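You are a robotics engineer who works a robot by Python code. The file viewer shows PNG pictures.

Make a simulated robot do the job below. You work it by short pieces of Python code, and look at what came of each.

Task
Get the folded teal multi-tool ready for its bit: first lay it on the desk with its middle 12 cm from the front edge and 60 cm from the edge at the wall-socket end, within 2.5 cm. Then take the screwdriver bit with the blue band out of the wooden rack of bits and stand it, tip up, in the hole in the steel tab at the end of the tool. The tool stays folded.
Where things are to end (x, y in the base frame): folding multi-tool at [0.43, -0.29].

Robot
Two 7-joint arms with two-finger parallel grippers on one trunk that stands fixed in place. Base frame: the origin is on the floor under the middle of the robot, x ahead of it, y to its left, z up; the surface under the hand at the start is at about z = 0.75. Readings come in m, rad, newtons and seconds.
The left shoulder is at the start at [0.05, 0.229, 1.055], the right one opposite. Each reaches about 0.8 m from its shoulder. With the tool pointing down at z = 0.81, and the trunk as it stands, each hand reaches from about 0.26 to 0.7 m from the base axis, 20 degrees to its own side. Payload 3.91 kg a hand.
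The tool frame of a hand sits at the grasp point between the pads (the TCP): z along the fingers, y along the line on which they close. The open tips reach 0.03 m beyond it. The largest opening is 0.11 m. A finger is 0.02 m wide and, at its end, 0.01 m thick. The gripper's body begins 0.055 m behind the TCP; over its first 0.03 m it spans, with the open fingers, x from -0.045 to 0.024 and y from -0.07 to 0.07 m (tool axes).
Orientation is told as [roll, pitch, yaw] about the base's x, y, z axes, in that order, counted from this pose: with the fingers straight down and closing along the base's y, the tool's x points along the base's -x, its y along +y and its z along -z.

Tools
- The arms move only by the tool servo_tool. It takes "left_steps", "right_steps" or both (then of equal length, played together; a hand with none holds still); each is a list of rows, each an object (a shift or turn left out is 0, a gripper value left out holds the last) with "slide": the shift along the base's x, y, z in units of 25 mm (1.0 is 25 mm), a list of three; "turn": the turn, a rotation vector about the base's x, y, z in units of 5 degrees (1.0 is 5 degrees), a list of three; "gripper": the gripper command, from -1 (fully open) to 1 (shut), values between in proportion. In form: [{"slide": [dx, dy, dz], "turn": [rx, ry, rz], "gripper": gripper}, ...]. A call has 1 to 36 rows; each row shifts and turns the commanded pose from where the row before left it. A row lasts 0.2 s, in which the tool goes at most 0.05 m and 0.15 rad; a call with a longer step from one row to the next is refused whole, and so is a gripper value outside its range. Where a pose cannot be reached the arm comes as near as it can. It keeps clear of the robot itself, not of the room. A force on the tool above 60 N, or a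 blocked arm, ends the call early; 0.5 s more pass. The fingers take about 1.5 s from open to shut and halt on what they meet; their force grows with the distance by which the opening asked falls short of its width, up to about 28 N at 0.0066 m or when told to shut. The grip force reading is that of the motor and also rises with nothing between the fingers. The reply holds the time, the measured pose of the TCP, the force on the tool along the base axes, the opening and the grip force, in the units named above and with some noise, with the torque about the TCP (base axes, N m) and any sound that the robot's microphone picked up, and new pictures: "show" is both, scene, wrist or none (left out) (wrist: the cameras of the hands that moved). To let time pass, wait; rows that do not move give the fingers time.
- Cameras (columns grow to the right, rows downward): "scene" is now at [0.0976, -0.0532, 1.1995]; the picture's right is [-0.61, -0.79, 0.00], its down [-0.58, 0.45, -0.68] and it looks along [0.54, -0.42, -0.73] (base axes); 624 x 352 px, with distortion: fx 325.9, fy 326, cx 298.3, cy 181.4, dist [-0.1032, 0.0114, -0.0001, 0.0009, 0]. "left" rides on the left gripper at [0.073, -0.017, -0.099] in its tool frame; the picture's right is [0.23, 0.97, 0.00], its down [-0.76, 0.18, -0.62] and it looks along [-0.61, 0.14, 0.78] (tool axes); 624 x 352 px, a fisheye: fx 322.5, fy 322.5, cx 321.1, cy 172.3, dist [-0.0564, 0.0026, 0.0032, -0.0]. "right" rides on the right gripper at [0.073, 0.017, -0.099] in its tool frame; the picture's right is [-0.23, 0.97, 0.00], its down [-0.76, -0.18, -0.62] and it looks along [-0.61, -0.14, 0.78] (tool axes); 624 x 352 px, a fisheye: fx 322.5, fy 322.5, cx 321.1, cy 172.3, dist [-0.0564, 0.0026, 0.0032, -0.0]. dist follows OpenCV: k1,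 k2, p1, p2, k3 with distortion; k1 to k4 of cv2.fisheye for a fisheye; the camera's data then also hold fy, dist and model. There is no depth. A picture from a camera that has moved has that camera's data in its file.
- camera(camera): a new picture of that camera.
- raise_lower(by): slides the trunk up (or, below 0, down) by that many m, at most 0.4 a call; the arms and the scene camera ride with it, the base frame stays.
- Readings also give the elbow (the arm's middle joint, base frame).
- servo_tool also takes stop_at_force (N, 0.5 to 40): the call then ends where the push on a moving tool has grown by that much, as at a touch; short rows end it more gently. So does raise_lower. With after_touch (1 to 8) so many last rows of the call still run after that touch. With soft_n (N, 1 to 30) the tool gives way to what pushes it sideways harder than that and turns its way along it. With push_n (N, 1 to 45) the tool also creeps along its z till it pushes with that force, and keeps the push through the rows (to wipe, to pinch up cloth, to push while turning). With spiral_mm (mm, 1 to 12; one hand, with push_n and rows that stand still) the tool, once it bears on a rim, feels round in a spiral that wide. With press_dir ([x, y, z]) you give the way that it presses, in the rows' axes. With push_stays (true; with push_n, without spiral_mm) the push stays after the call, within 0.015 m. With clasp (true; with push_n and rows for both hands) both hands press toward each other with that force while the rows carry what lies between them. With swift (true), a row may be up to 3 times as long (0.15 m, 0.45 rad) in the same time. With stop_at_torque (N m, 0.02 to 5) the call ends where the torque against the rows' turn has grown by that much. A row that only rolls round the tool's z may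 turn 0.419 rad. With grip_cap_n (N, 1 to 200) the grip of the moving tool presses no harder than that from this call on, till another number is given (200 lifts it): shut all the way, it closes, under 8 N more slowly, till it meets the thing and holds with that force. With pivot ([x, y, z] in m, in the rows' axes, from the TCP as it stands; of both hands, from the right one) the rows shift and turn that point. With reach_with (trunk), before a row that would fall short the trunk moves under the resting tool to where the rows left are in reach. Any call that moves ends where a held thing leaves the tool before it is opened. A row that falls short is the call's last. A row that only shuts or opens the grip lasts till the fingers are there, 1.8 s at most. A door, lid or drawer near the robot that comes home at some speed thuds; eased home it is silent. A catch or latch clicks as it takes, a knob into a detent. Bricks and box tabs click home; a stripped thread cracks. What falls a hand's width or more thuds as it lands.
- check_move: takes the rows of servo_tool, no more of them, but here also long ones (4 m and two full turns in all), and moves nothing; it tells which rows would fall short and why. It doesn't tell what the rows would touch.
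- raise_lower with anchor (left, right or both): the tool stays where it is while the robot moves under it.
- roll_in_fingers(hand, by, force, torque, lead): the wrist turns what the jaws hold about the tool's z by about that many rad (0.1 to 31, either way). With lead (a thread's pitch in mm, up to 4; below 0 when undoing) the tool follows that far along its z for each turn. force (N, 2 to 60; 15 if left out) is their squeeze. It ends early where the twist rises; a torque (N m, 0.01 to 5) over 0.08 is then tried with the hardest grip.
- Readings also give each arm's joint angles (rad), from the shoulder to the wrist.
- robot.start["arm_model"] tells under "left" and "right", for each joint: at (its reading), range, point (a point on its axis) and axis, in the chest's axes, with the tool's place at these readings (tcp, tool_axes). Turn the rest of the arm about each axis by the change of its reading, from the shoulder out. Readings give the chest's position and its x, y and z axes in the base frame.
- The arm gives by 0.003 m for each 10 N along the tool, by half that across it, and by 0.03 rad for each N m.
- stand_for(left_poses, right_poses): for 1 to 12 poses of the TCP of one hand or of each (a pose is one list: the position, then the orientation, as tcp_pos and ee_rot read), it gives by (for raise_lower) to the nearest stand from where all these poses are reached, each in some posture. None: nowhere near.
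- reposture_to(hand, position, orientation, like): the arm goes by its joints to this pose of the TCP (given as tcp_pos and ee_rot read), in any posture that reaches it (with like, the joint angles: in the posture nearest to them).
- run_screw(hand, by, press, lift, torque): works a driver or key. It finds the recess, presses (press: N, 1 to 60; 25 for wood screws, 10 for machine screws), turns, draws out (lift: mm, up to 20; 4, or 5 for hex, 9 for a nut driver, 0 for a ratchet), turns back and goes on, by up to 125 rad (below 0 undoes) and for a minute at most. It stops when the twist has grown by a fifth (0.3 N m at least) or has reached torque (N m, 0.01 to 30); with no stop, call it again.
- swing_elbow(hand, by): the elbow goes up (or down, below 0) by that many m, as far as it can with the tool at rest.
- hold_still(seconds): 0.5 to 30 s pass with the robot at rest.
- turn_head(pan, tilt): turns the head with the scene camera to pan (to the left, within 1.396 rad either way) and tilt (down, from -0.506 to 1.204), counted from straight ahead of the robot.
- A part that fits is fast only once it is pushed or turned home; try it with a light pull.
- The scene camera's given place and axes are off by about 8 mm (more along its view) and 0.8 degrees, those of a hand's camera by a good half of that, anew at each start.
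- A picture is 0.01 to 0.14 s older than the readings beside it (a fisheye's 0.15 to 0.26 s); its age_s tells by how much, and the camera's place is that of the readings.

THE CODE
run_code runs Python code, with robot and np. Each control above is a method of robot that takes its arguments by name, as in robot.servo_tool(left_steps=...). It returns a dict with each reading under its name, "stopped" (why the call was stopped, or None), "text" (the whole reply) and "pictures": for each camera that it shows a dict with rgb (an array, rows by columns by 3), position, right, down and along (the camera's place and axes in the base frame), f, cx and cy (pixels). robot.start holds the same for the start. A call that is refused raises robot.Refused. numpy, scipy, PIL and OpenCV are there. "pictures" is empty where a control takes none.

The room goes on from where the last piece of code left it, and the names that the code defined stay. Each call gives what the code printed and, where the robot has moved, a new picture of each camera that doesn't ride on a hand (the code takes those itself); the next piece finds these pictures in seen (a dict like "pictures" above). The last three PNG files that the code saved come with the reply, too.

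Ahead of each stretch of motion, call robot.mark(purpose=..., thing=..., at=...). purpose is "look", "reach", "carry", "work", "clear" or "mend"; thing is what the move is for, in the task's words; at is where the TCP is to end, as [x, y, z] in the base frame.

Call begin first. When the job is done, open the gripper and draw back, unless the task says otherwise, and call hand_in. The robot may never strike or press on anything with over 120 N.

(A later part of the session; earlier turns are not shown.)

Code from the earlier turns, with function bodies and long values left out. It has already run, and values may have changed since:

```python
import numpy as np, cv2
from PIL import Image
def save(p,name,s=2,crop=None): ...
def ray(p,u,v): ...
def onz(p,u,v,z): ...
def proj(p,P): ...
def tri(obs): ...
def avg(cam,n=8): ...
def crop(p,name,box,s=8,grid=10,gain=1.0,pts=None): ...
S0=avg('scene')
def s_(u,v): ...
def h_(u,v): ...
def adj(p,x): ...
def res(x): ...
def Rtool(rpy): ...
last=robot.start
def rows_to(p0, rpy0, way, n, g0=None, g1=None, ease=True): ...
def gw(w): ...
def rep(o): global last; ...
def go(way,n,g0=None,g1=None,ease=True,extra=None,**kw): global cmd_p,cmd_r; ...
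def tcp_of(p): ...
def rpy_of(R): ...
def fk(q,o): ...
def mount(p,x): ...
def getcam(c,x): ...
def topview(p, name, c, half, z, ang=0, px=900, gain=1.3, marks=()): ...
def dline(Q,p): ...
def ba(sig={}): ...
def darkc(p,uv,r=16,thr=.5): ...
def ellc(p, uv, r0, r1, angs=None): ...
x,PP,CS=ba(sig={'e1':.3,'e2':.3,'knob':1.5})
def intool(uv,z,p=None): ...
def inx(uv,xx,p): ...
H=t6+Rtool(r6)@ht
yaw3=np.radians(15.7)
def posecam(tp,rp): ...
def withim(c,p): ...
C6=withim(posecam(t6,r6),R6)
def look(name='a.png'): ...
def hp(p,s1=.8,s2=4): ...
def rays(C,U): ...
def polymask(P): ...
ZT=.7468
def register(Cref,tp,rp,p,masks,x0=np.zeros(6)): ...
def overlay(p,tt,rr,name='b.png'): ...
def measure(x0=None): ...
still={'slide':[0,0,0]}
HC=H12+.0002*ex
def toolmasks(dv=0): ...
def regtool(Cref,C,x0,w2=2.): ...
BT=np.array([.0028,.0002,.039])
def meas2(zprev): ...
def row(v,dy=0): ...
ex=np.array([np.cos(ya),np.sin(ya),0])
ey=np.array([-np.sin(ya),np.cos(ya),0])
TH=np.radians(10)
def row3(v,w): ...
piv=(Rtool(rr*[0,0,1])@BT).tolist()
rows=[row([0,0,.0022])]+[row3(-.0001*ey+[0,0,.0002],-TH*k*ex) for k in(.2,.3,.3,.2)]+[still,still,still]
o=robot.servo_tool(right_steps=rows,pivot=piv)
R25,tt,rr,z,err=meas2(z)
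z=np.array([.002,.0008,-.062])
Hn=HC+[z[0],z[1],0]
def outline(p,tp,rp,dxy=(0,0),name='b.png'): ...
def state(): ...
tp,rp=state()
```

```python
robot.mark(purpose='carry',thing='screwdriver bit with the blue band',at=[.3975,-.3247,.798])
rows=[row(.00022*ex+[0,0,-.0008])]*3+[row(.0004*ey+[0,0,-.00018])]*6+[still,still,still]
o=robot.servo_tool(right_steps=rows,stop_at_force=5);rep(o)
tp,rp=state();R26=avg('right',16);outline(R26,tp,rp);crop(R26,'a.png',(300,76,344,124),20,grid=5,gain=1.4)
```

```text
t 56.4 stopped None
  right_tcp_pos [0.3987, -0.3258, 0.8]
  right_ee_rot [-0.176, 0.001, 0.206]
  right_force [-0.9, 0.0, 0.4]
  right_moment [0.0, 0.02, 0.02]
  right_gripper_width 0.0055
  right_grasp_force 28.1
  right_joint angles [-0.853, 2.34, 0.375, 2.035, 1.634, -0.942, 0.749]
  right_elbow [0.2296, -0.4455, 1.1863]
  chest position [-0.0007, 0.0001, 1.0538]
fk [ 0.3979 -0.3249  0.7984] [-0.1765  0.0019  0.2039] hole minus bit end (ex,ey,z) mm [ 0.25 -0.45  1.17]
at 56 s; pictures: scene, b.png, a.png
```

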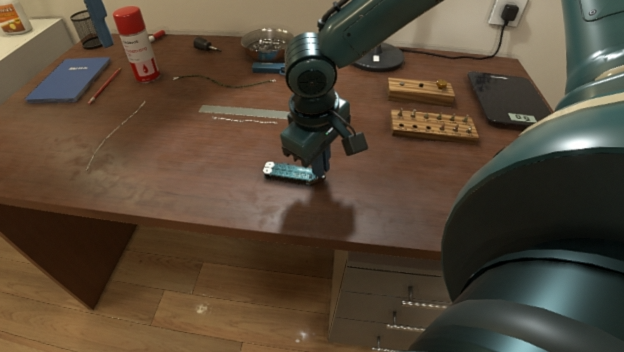

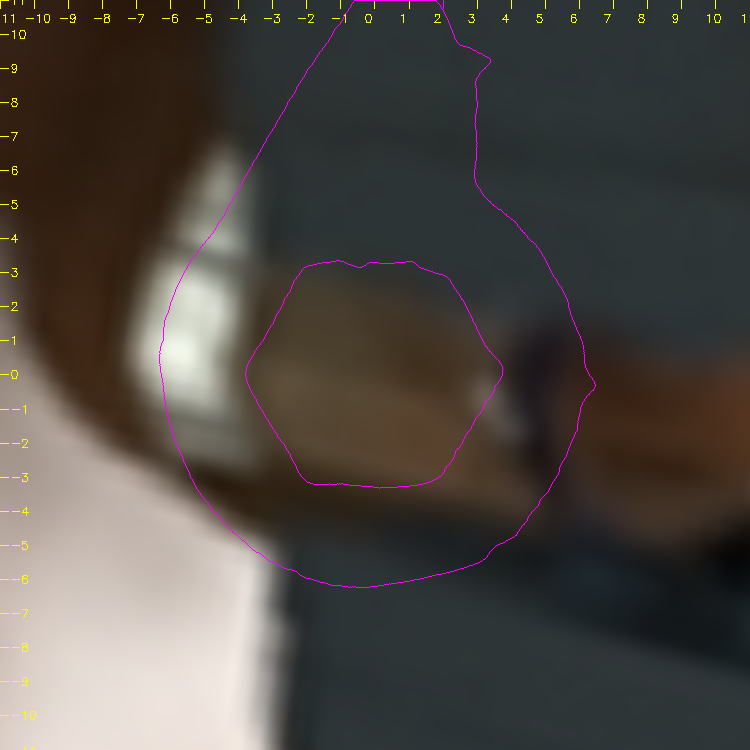

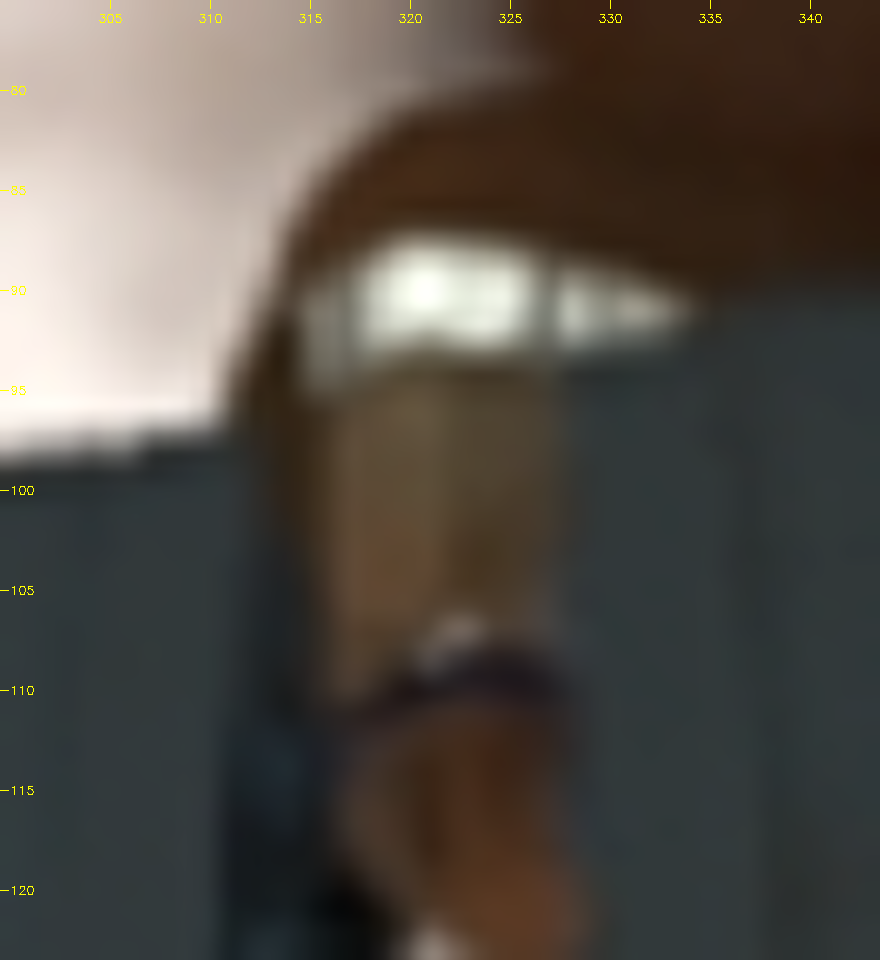

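```python
piv=(Rtool(rp)@(BT-[0,0,.0005])).tolist()
w=-rp[0]*ex
robot.mark(purpose='carry',thing='screwdriver bit with the blue band',at=[.3993,-.3317,.7945])
rows=[row3([0,0,-dz],w*k) for k,dz in zip((.12,.17,.21,.21,.17,.12),(.0001,.0002,.0003,.0003,.0004,.0005))]+[row([0,0,-.0007])]*4+[still,still,still]
o=robot.servo_tool(right_steps=rows,pivot=piv,stop_at_force=5);rep(o)
tp,rp=state();R27=avg('right',16);outline(R27,tp,rp);crop(R27,'a.png',(300,76,344,124),20,grid=5,gain=1.6);save(R27,'r.png',2)
```

```text
t 59.2 stopped None
  right_tcp_pos [0.3996, -0.3311, 0.7957]
  right_ee_rot [-0.001, -0.002, 0.205]
  right_force [-0.1, 0.6, -0.1]
  right_moment [0.0, 0.0, -0.01]
  right_gripper_width 0.0055
  right_grasp_force 27.9
  right_joint angles [-0.859, 2.201, 0.396, 1.972, 1.773, -0.92, 0.517]
  right_elbow [0.2065, -0.4761, 1.1656]
  chest position [-0.0007, 0.0001, 1.0538]
fk [ 0.3986 -0.3307  0.7946] [-0.0014 -0.0003  0.2045] hole minus bit end (ex,ey,z) mm [ 0.65 -1.51  5.54]
at 59 s; pictures: scene, b.png, a.png, r.png
```

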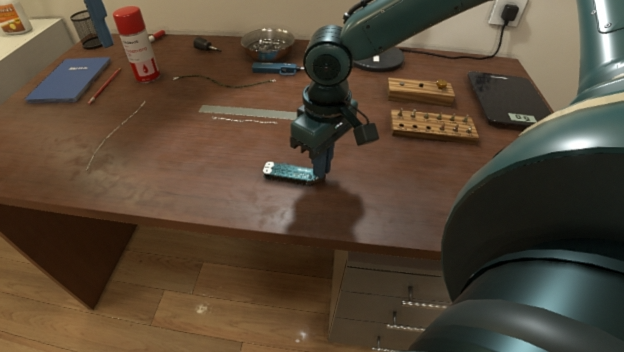

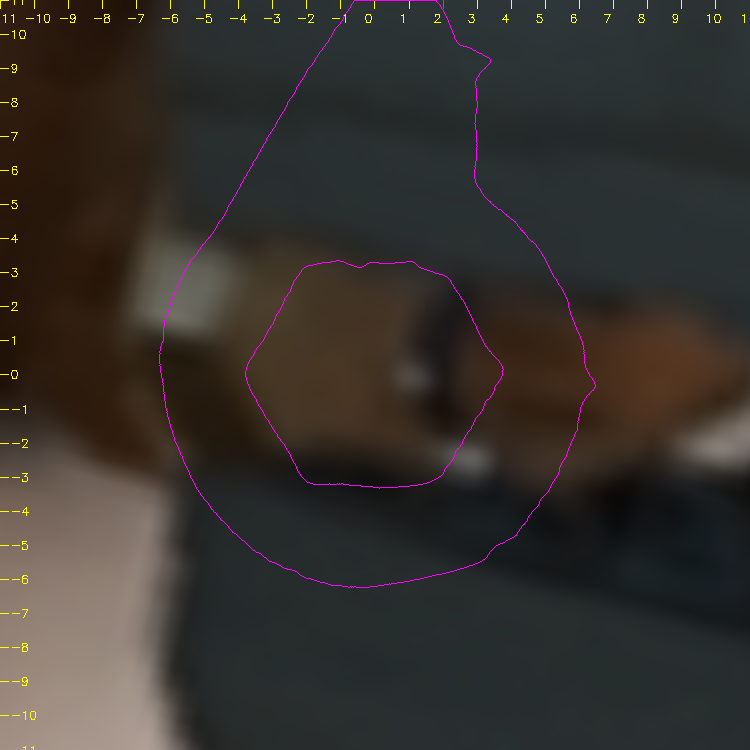

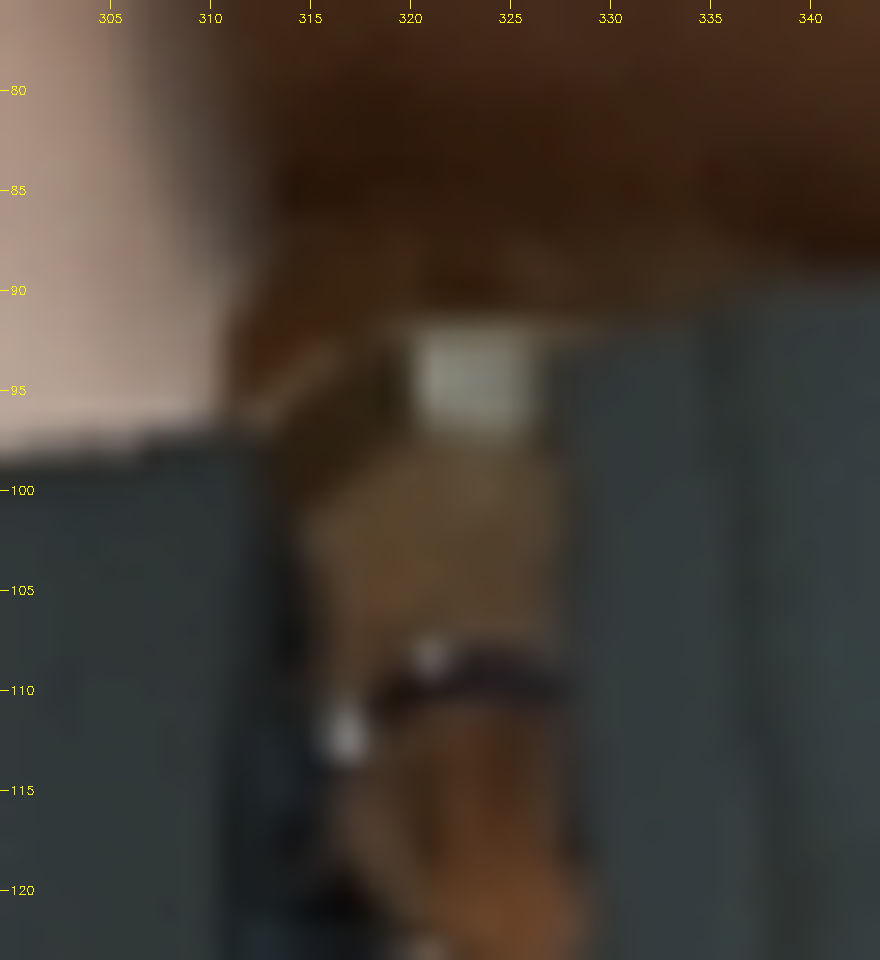

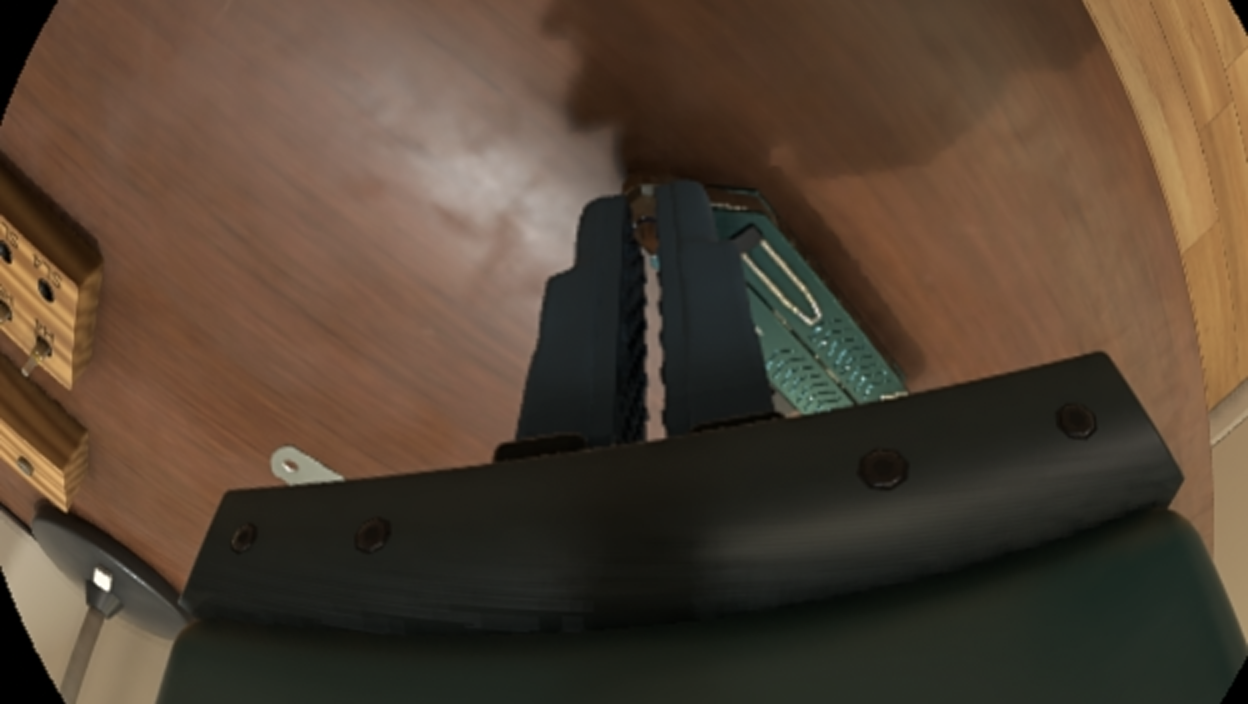

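```python
o=robot.servo_tool(right_steps=[row([0,0,-.0006])]*7,stop_at_force=2.5);rep(o)
tp,rp=state();R28=avg('right',8);crop(R28,'a.png',(300,76,344,124),20,grid=5,gain=1.6)
```

```text
t 60.7 stopped stopped in row 5 (right hand): the force on the tool changed by as much as was asked; the commanded pose now lies on the row's line, as far along as the tool got
  right_tcp_pos [0.3998, -0.3307, 0.795]
  right_ee_rot [-0.001, -0.002, 0.205]
  right_force [0.1, 0.8, -0.1]
  right_moment [0.01, -0.04, 0.02]
  right_gripper_width 0.0055
  right_grasp_force 27.3
  right_joint angles [-0.864, 2.203, 0.396, 1.97, 1.77, -0.916, 0.518]
  right_elbow [0.2056, -0.4777, 1.1638]
  chest position [-0.0007, 0.0001, 1.0538]
fk [ 0.3989 -0.3308  0.7931] [-0.0026 -0.0008  0.2053] hole minus bit end (ex,ey,z) mm [ 0.33 -1.21  7.03]
at 61 s; pictures: scene, a.png
```

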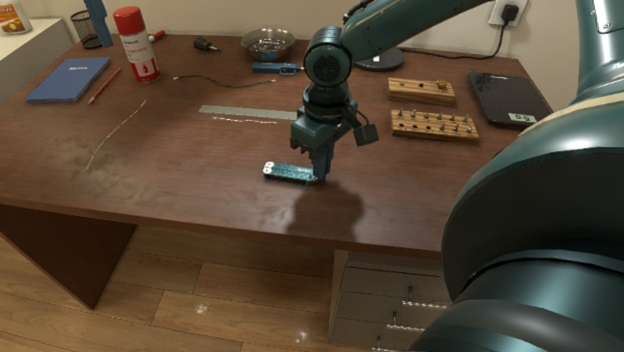

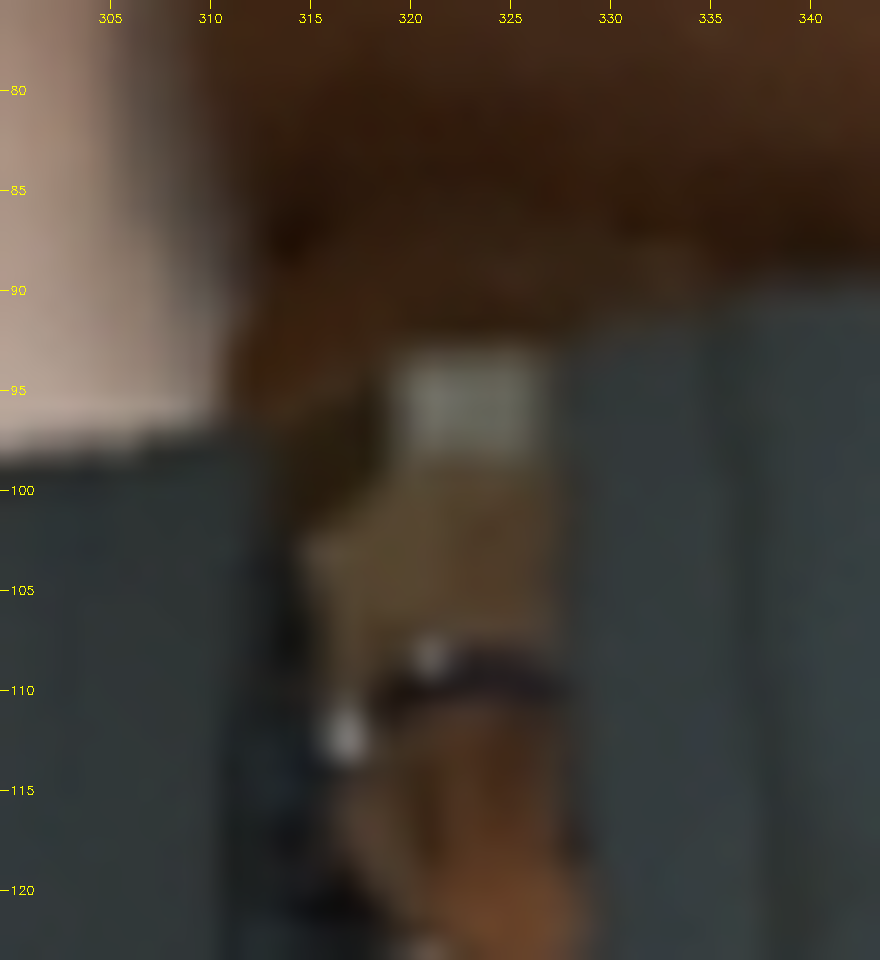

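```python
robot.mark(purpose='clear',thing='screwdriver bit with the blue band',at=[.399,-.331,.87])
o=robot.servo_tool(right_steps=[{'gripper':gw(.0115)},{'slide':[0,0,.002/.025],'gripper':gw(.014)},{'slide':[0,0,.003/.025],'gripper':gw(.018)},still,still]);rep(o);print([l for l in o['text'].split('\n') if 'sound' in l or 'hear' in l])
tp,rp=state();R29=avg('right',16);crop(R29,'a.png',(295,72,350,127),17,grid=5,gain=1.6);save(R29,'r.png',2)
```

```text
t 61.9 stopped None
  right_tcp_pos [0.3995, -0.3308, 0.8002]
  right_ee_rot [-0.001, -0.002, 0.205]
  right_force [-0.2, 0.0, -0.4]
  right_moment [0.0, 0.0, 0.01]
  right_gripper_width 0.018
  right_grasp_force 0.0
  right_joint angles [-0.846, 2.197, 0.396, 1.974, 1.777, -0.929, 0.515]
  right_elbow [0.2028, -0.4746, 1.1673]
  chest position [-0.0007, 0.0001, 1.0538]
[]
fk [ 0.3993 -0.3312  0.7987] [-0.0023 -0.0033  0.2026] hole minus bit end (ex,ey,z) mm [-0.07 -0.82  1.39]
at 62 s; pictures: scene, a.png, r.png
```

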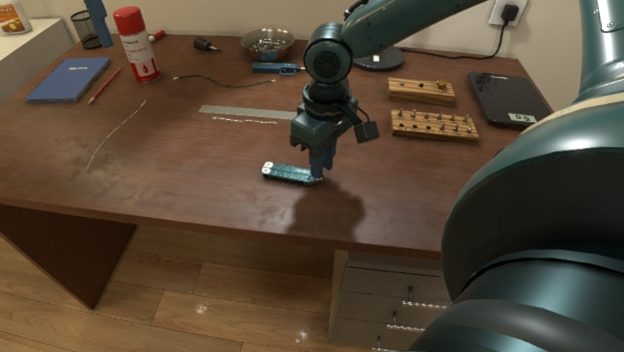

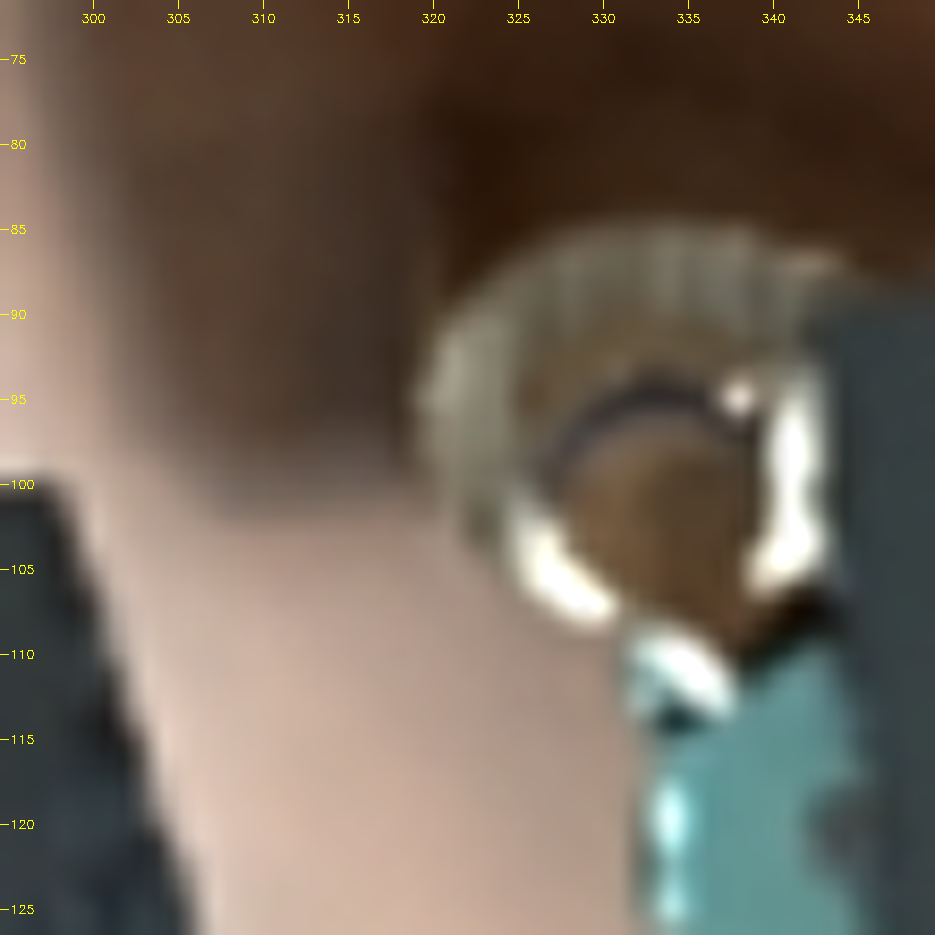

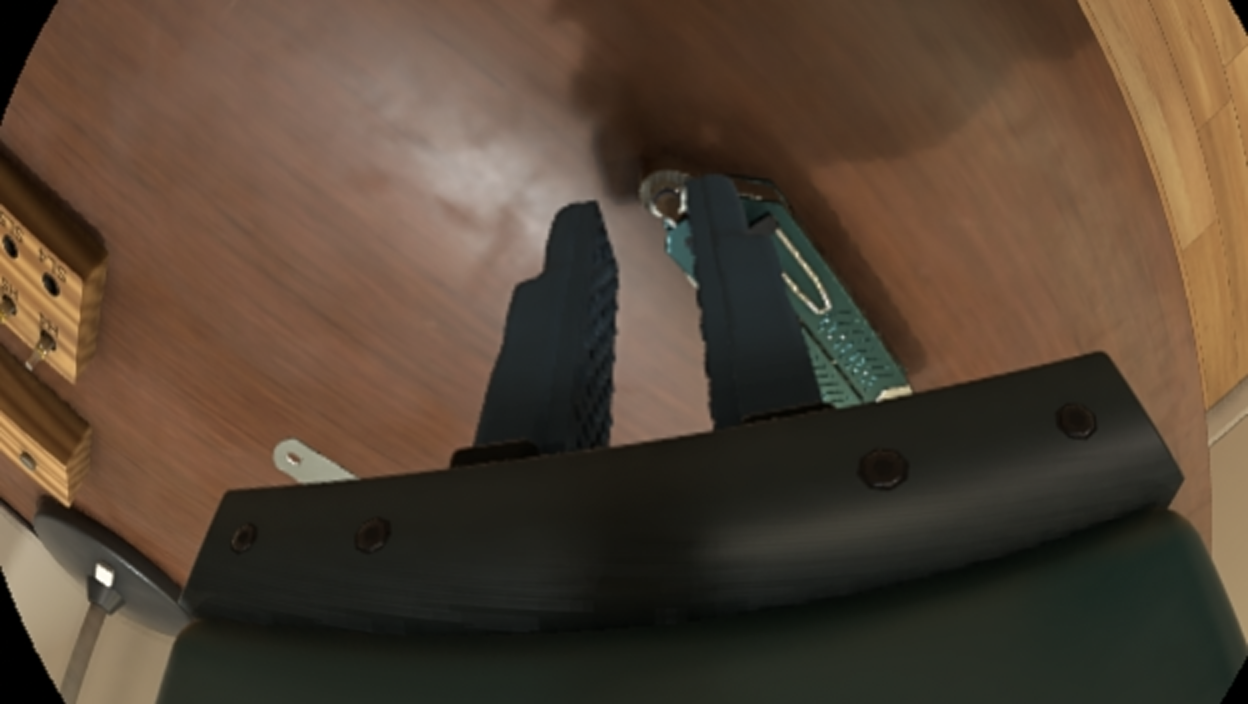

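```python
cmd_p=tp.copy();cmd_r=np.array([0,0,.205])
end=np.array([.405,-.36,.90])
robot.mark(purpose='clear',thing='screwdriver bit with the blue band',at=end.tolist())
rows=rows_to(cmd_p,cmd_r,[(cmd_p+[0,0,.035],cmd_r),(end,cmd_r)],9)
for i,r in enumerate(rows):
    if i>=2: r['gripper']=max(-1,gw(.018+(.11-.018)*(i-1)/7))
o=robot.servo_tool(right_steps=rows+[still,still]);rep(o)
tp,rp=fk(last['right_joint angles'],last);R30=avg('right',16);S30=avg('scene',16)
C30=withim(posecam(tp,rp),R30);save(R30,'r.png',2)
crop(S30,'a.png',(250,145,345,200),12,gain=1.2)
u,v=proj(C30,Hn)[0].round().astype(int);print(u,v)
crop(R30,'b.png',(u-25,max(v-25,0),u+105,v+95),8,gain=1.3)
```

```text
t 64.1 stopped None
  right_tcp_pos [0.4056, -0.3609, 0.9]
  right_ee_rot [0.006, -0.003, 0.212]
  right_force [0.1, -0.4, -0.6]
  right_moment [0.04, -0.01, 0.0]
  right_gripper_width 0.1103
  right_grasp_force 0.1
  right_joint angles [-0.555, 2.098, 0.403, 1.927, 1.934, -1.225, 0.328]
  right_elbow [0.1501, -0.4936, 1.1818]
  chest position [-0.0007, 0.0001, 1.0538]
360 36
at 64 s; pictures: scene, r.png, a.png, b.png
```

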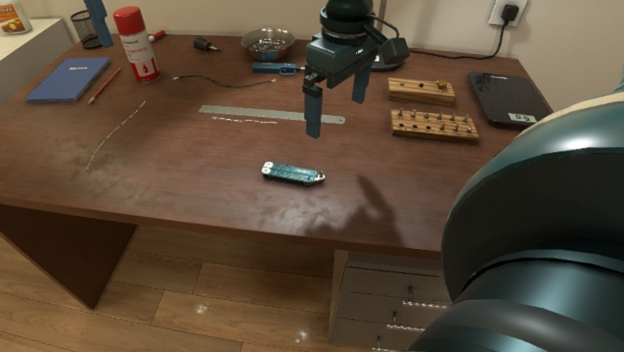

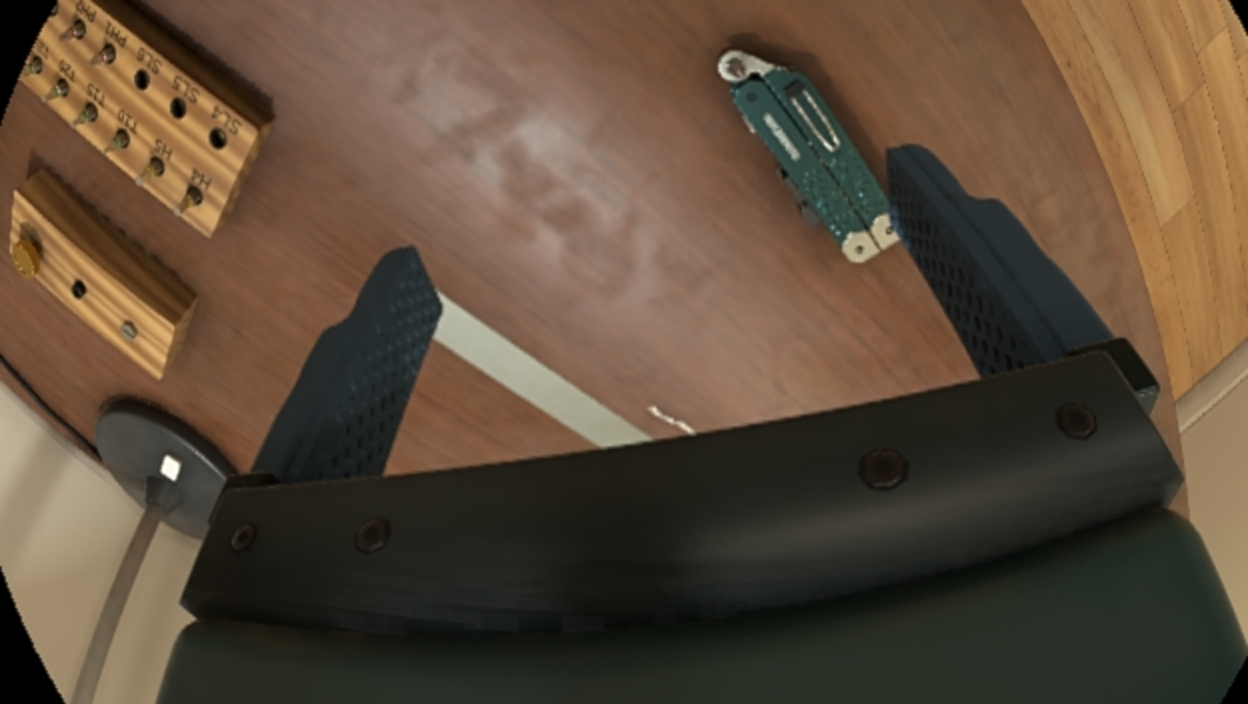

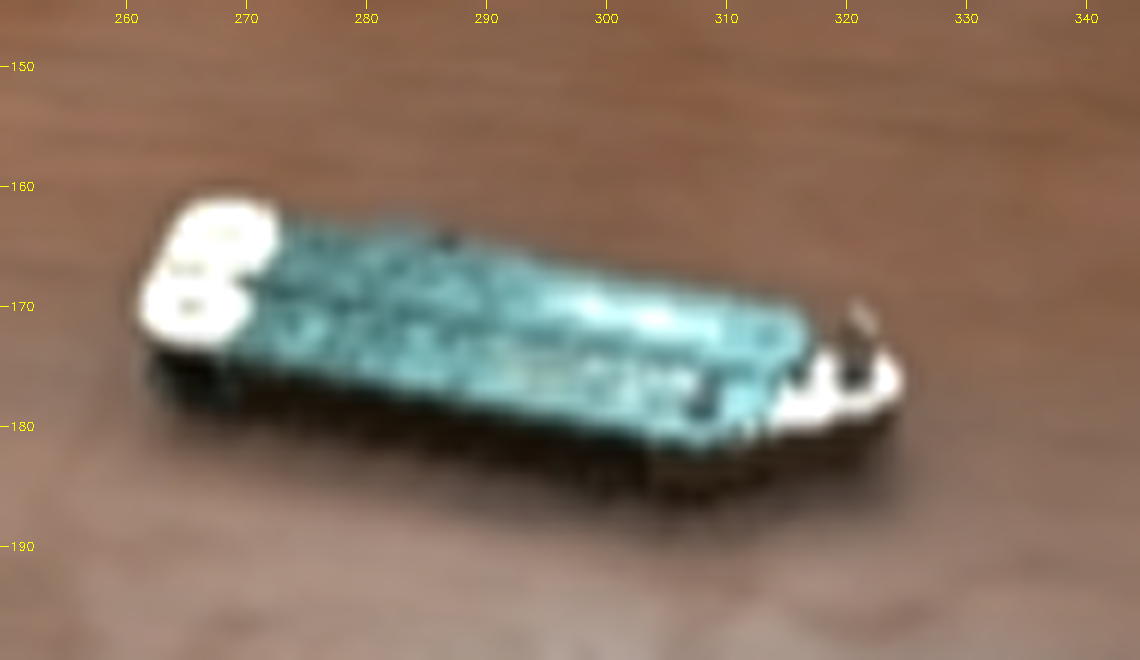

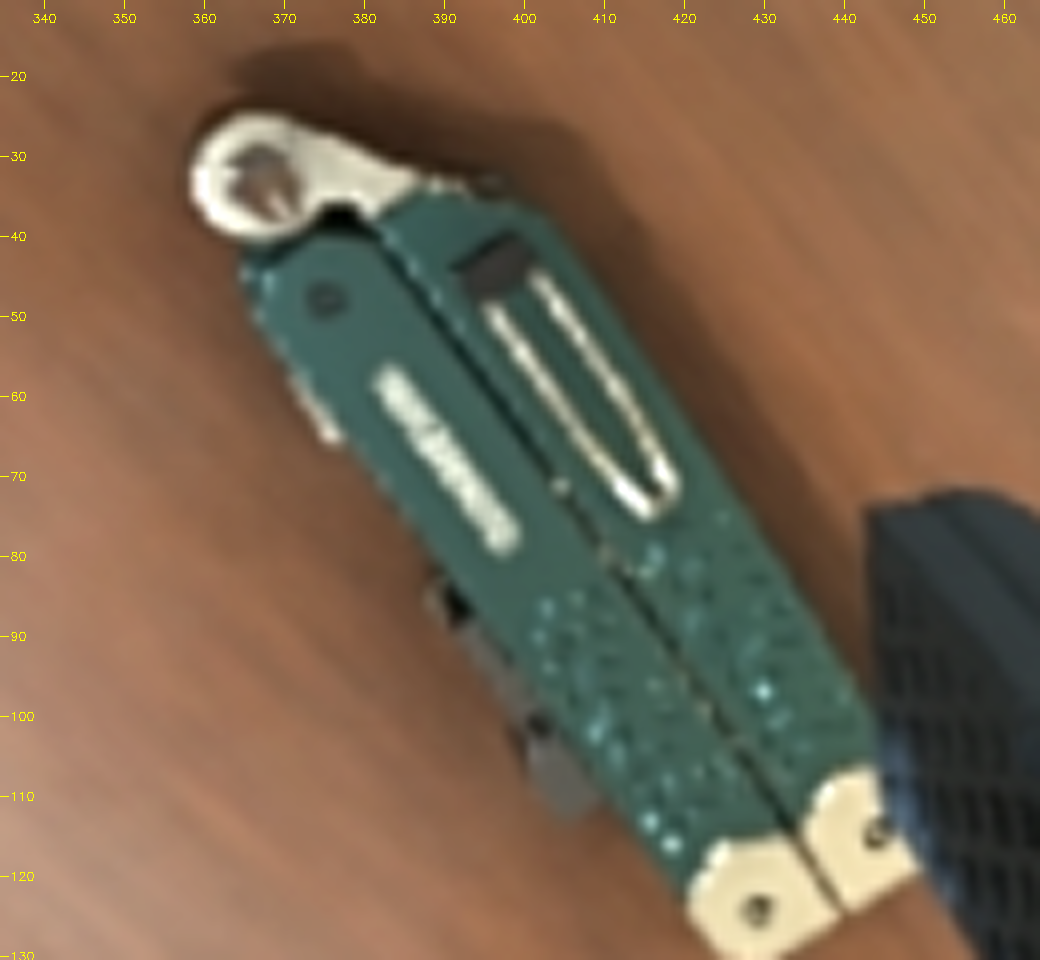

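```python
hole=onz(C30,366.6,32.6,H[2]);endp=onz(C30,440.5,125,H[2]+.003);ax=(endp-hole)[:2];ax/=np.linalg.norm(ax)
mid=(hole[:2]-.0063*ax+endp[:2])/2
Sa=getcam('S',x);Ra=getcam('R',x)
F=np.array([onz(Sa,u/2.5,v/2.5,ZT)[:2] for u,v in((0,493),(600,568),(1100,627))])
E=np.array([onz(Sa,1295/2.5,148/2.5,ZT)[:2],onz(Sa,1378/2.5,280/2.5,ZT)[:2],onz(Ra,45,10,ZT)[:2]])
print('middle',mid,'off target',np.linalg.norm(mid-[.43,-.29]),'edges',dline(F,mid),dline(E,mid))
C29=withim(posecam(*fk([-0.846,2.197,0.396,1.974,1.777,-0.929,0.515],last)),R29)
base=onz(C29,332.3,97,H[2]);o_,d=ray(C29,334.7,111);s=((base[:2]-o_[:2])@d[:2])/(d[:2]@d[:2]);print('tip above tab',(o_+s*d)[2]-H[2])
Image.fromarray(cv2.resize(np.vstack([S0['rgb'][:230],S30['rgb'][:230]]),None,fx=2,fy=2,interpolation=cv2.INTER_CUBIC)).save('a.png')
```

```text
middle [ 0.43147451 -0.29426813] off target 0.004515650683401498 edges 0.12329950554666366 0.5888120039469816
tip above tab 0.014068971544937137
at 64 s; pictures: a.png
```

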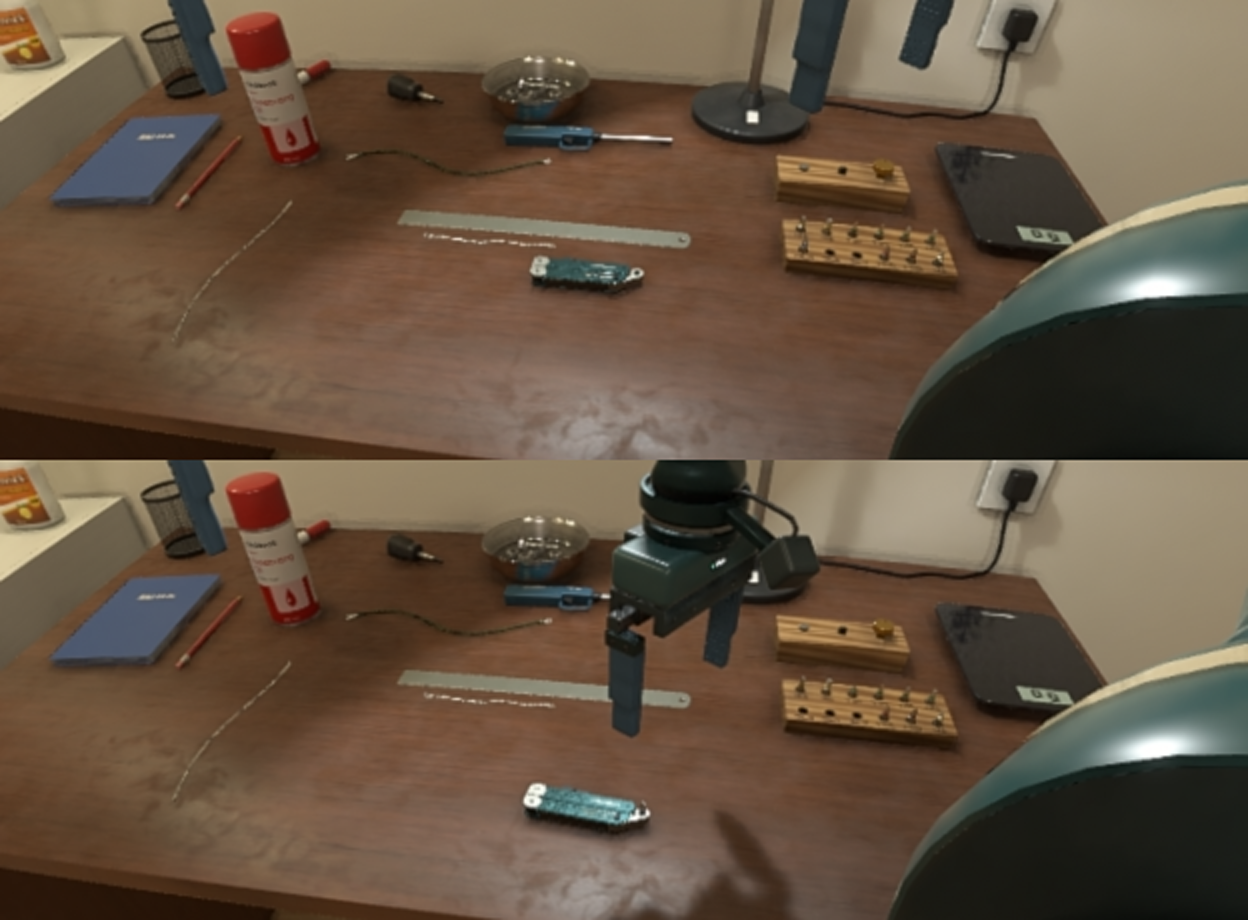

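Request:
hand_in()

```text
Handed in.
```

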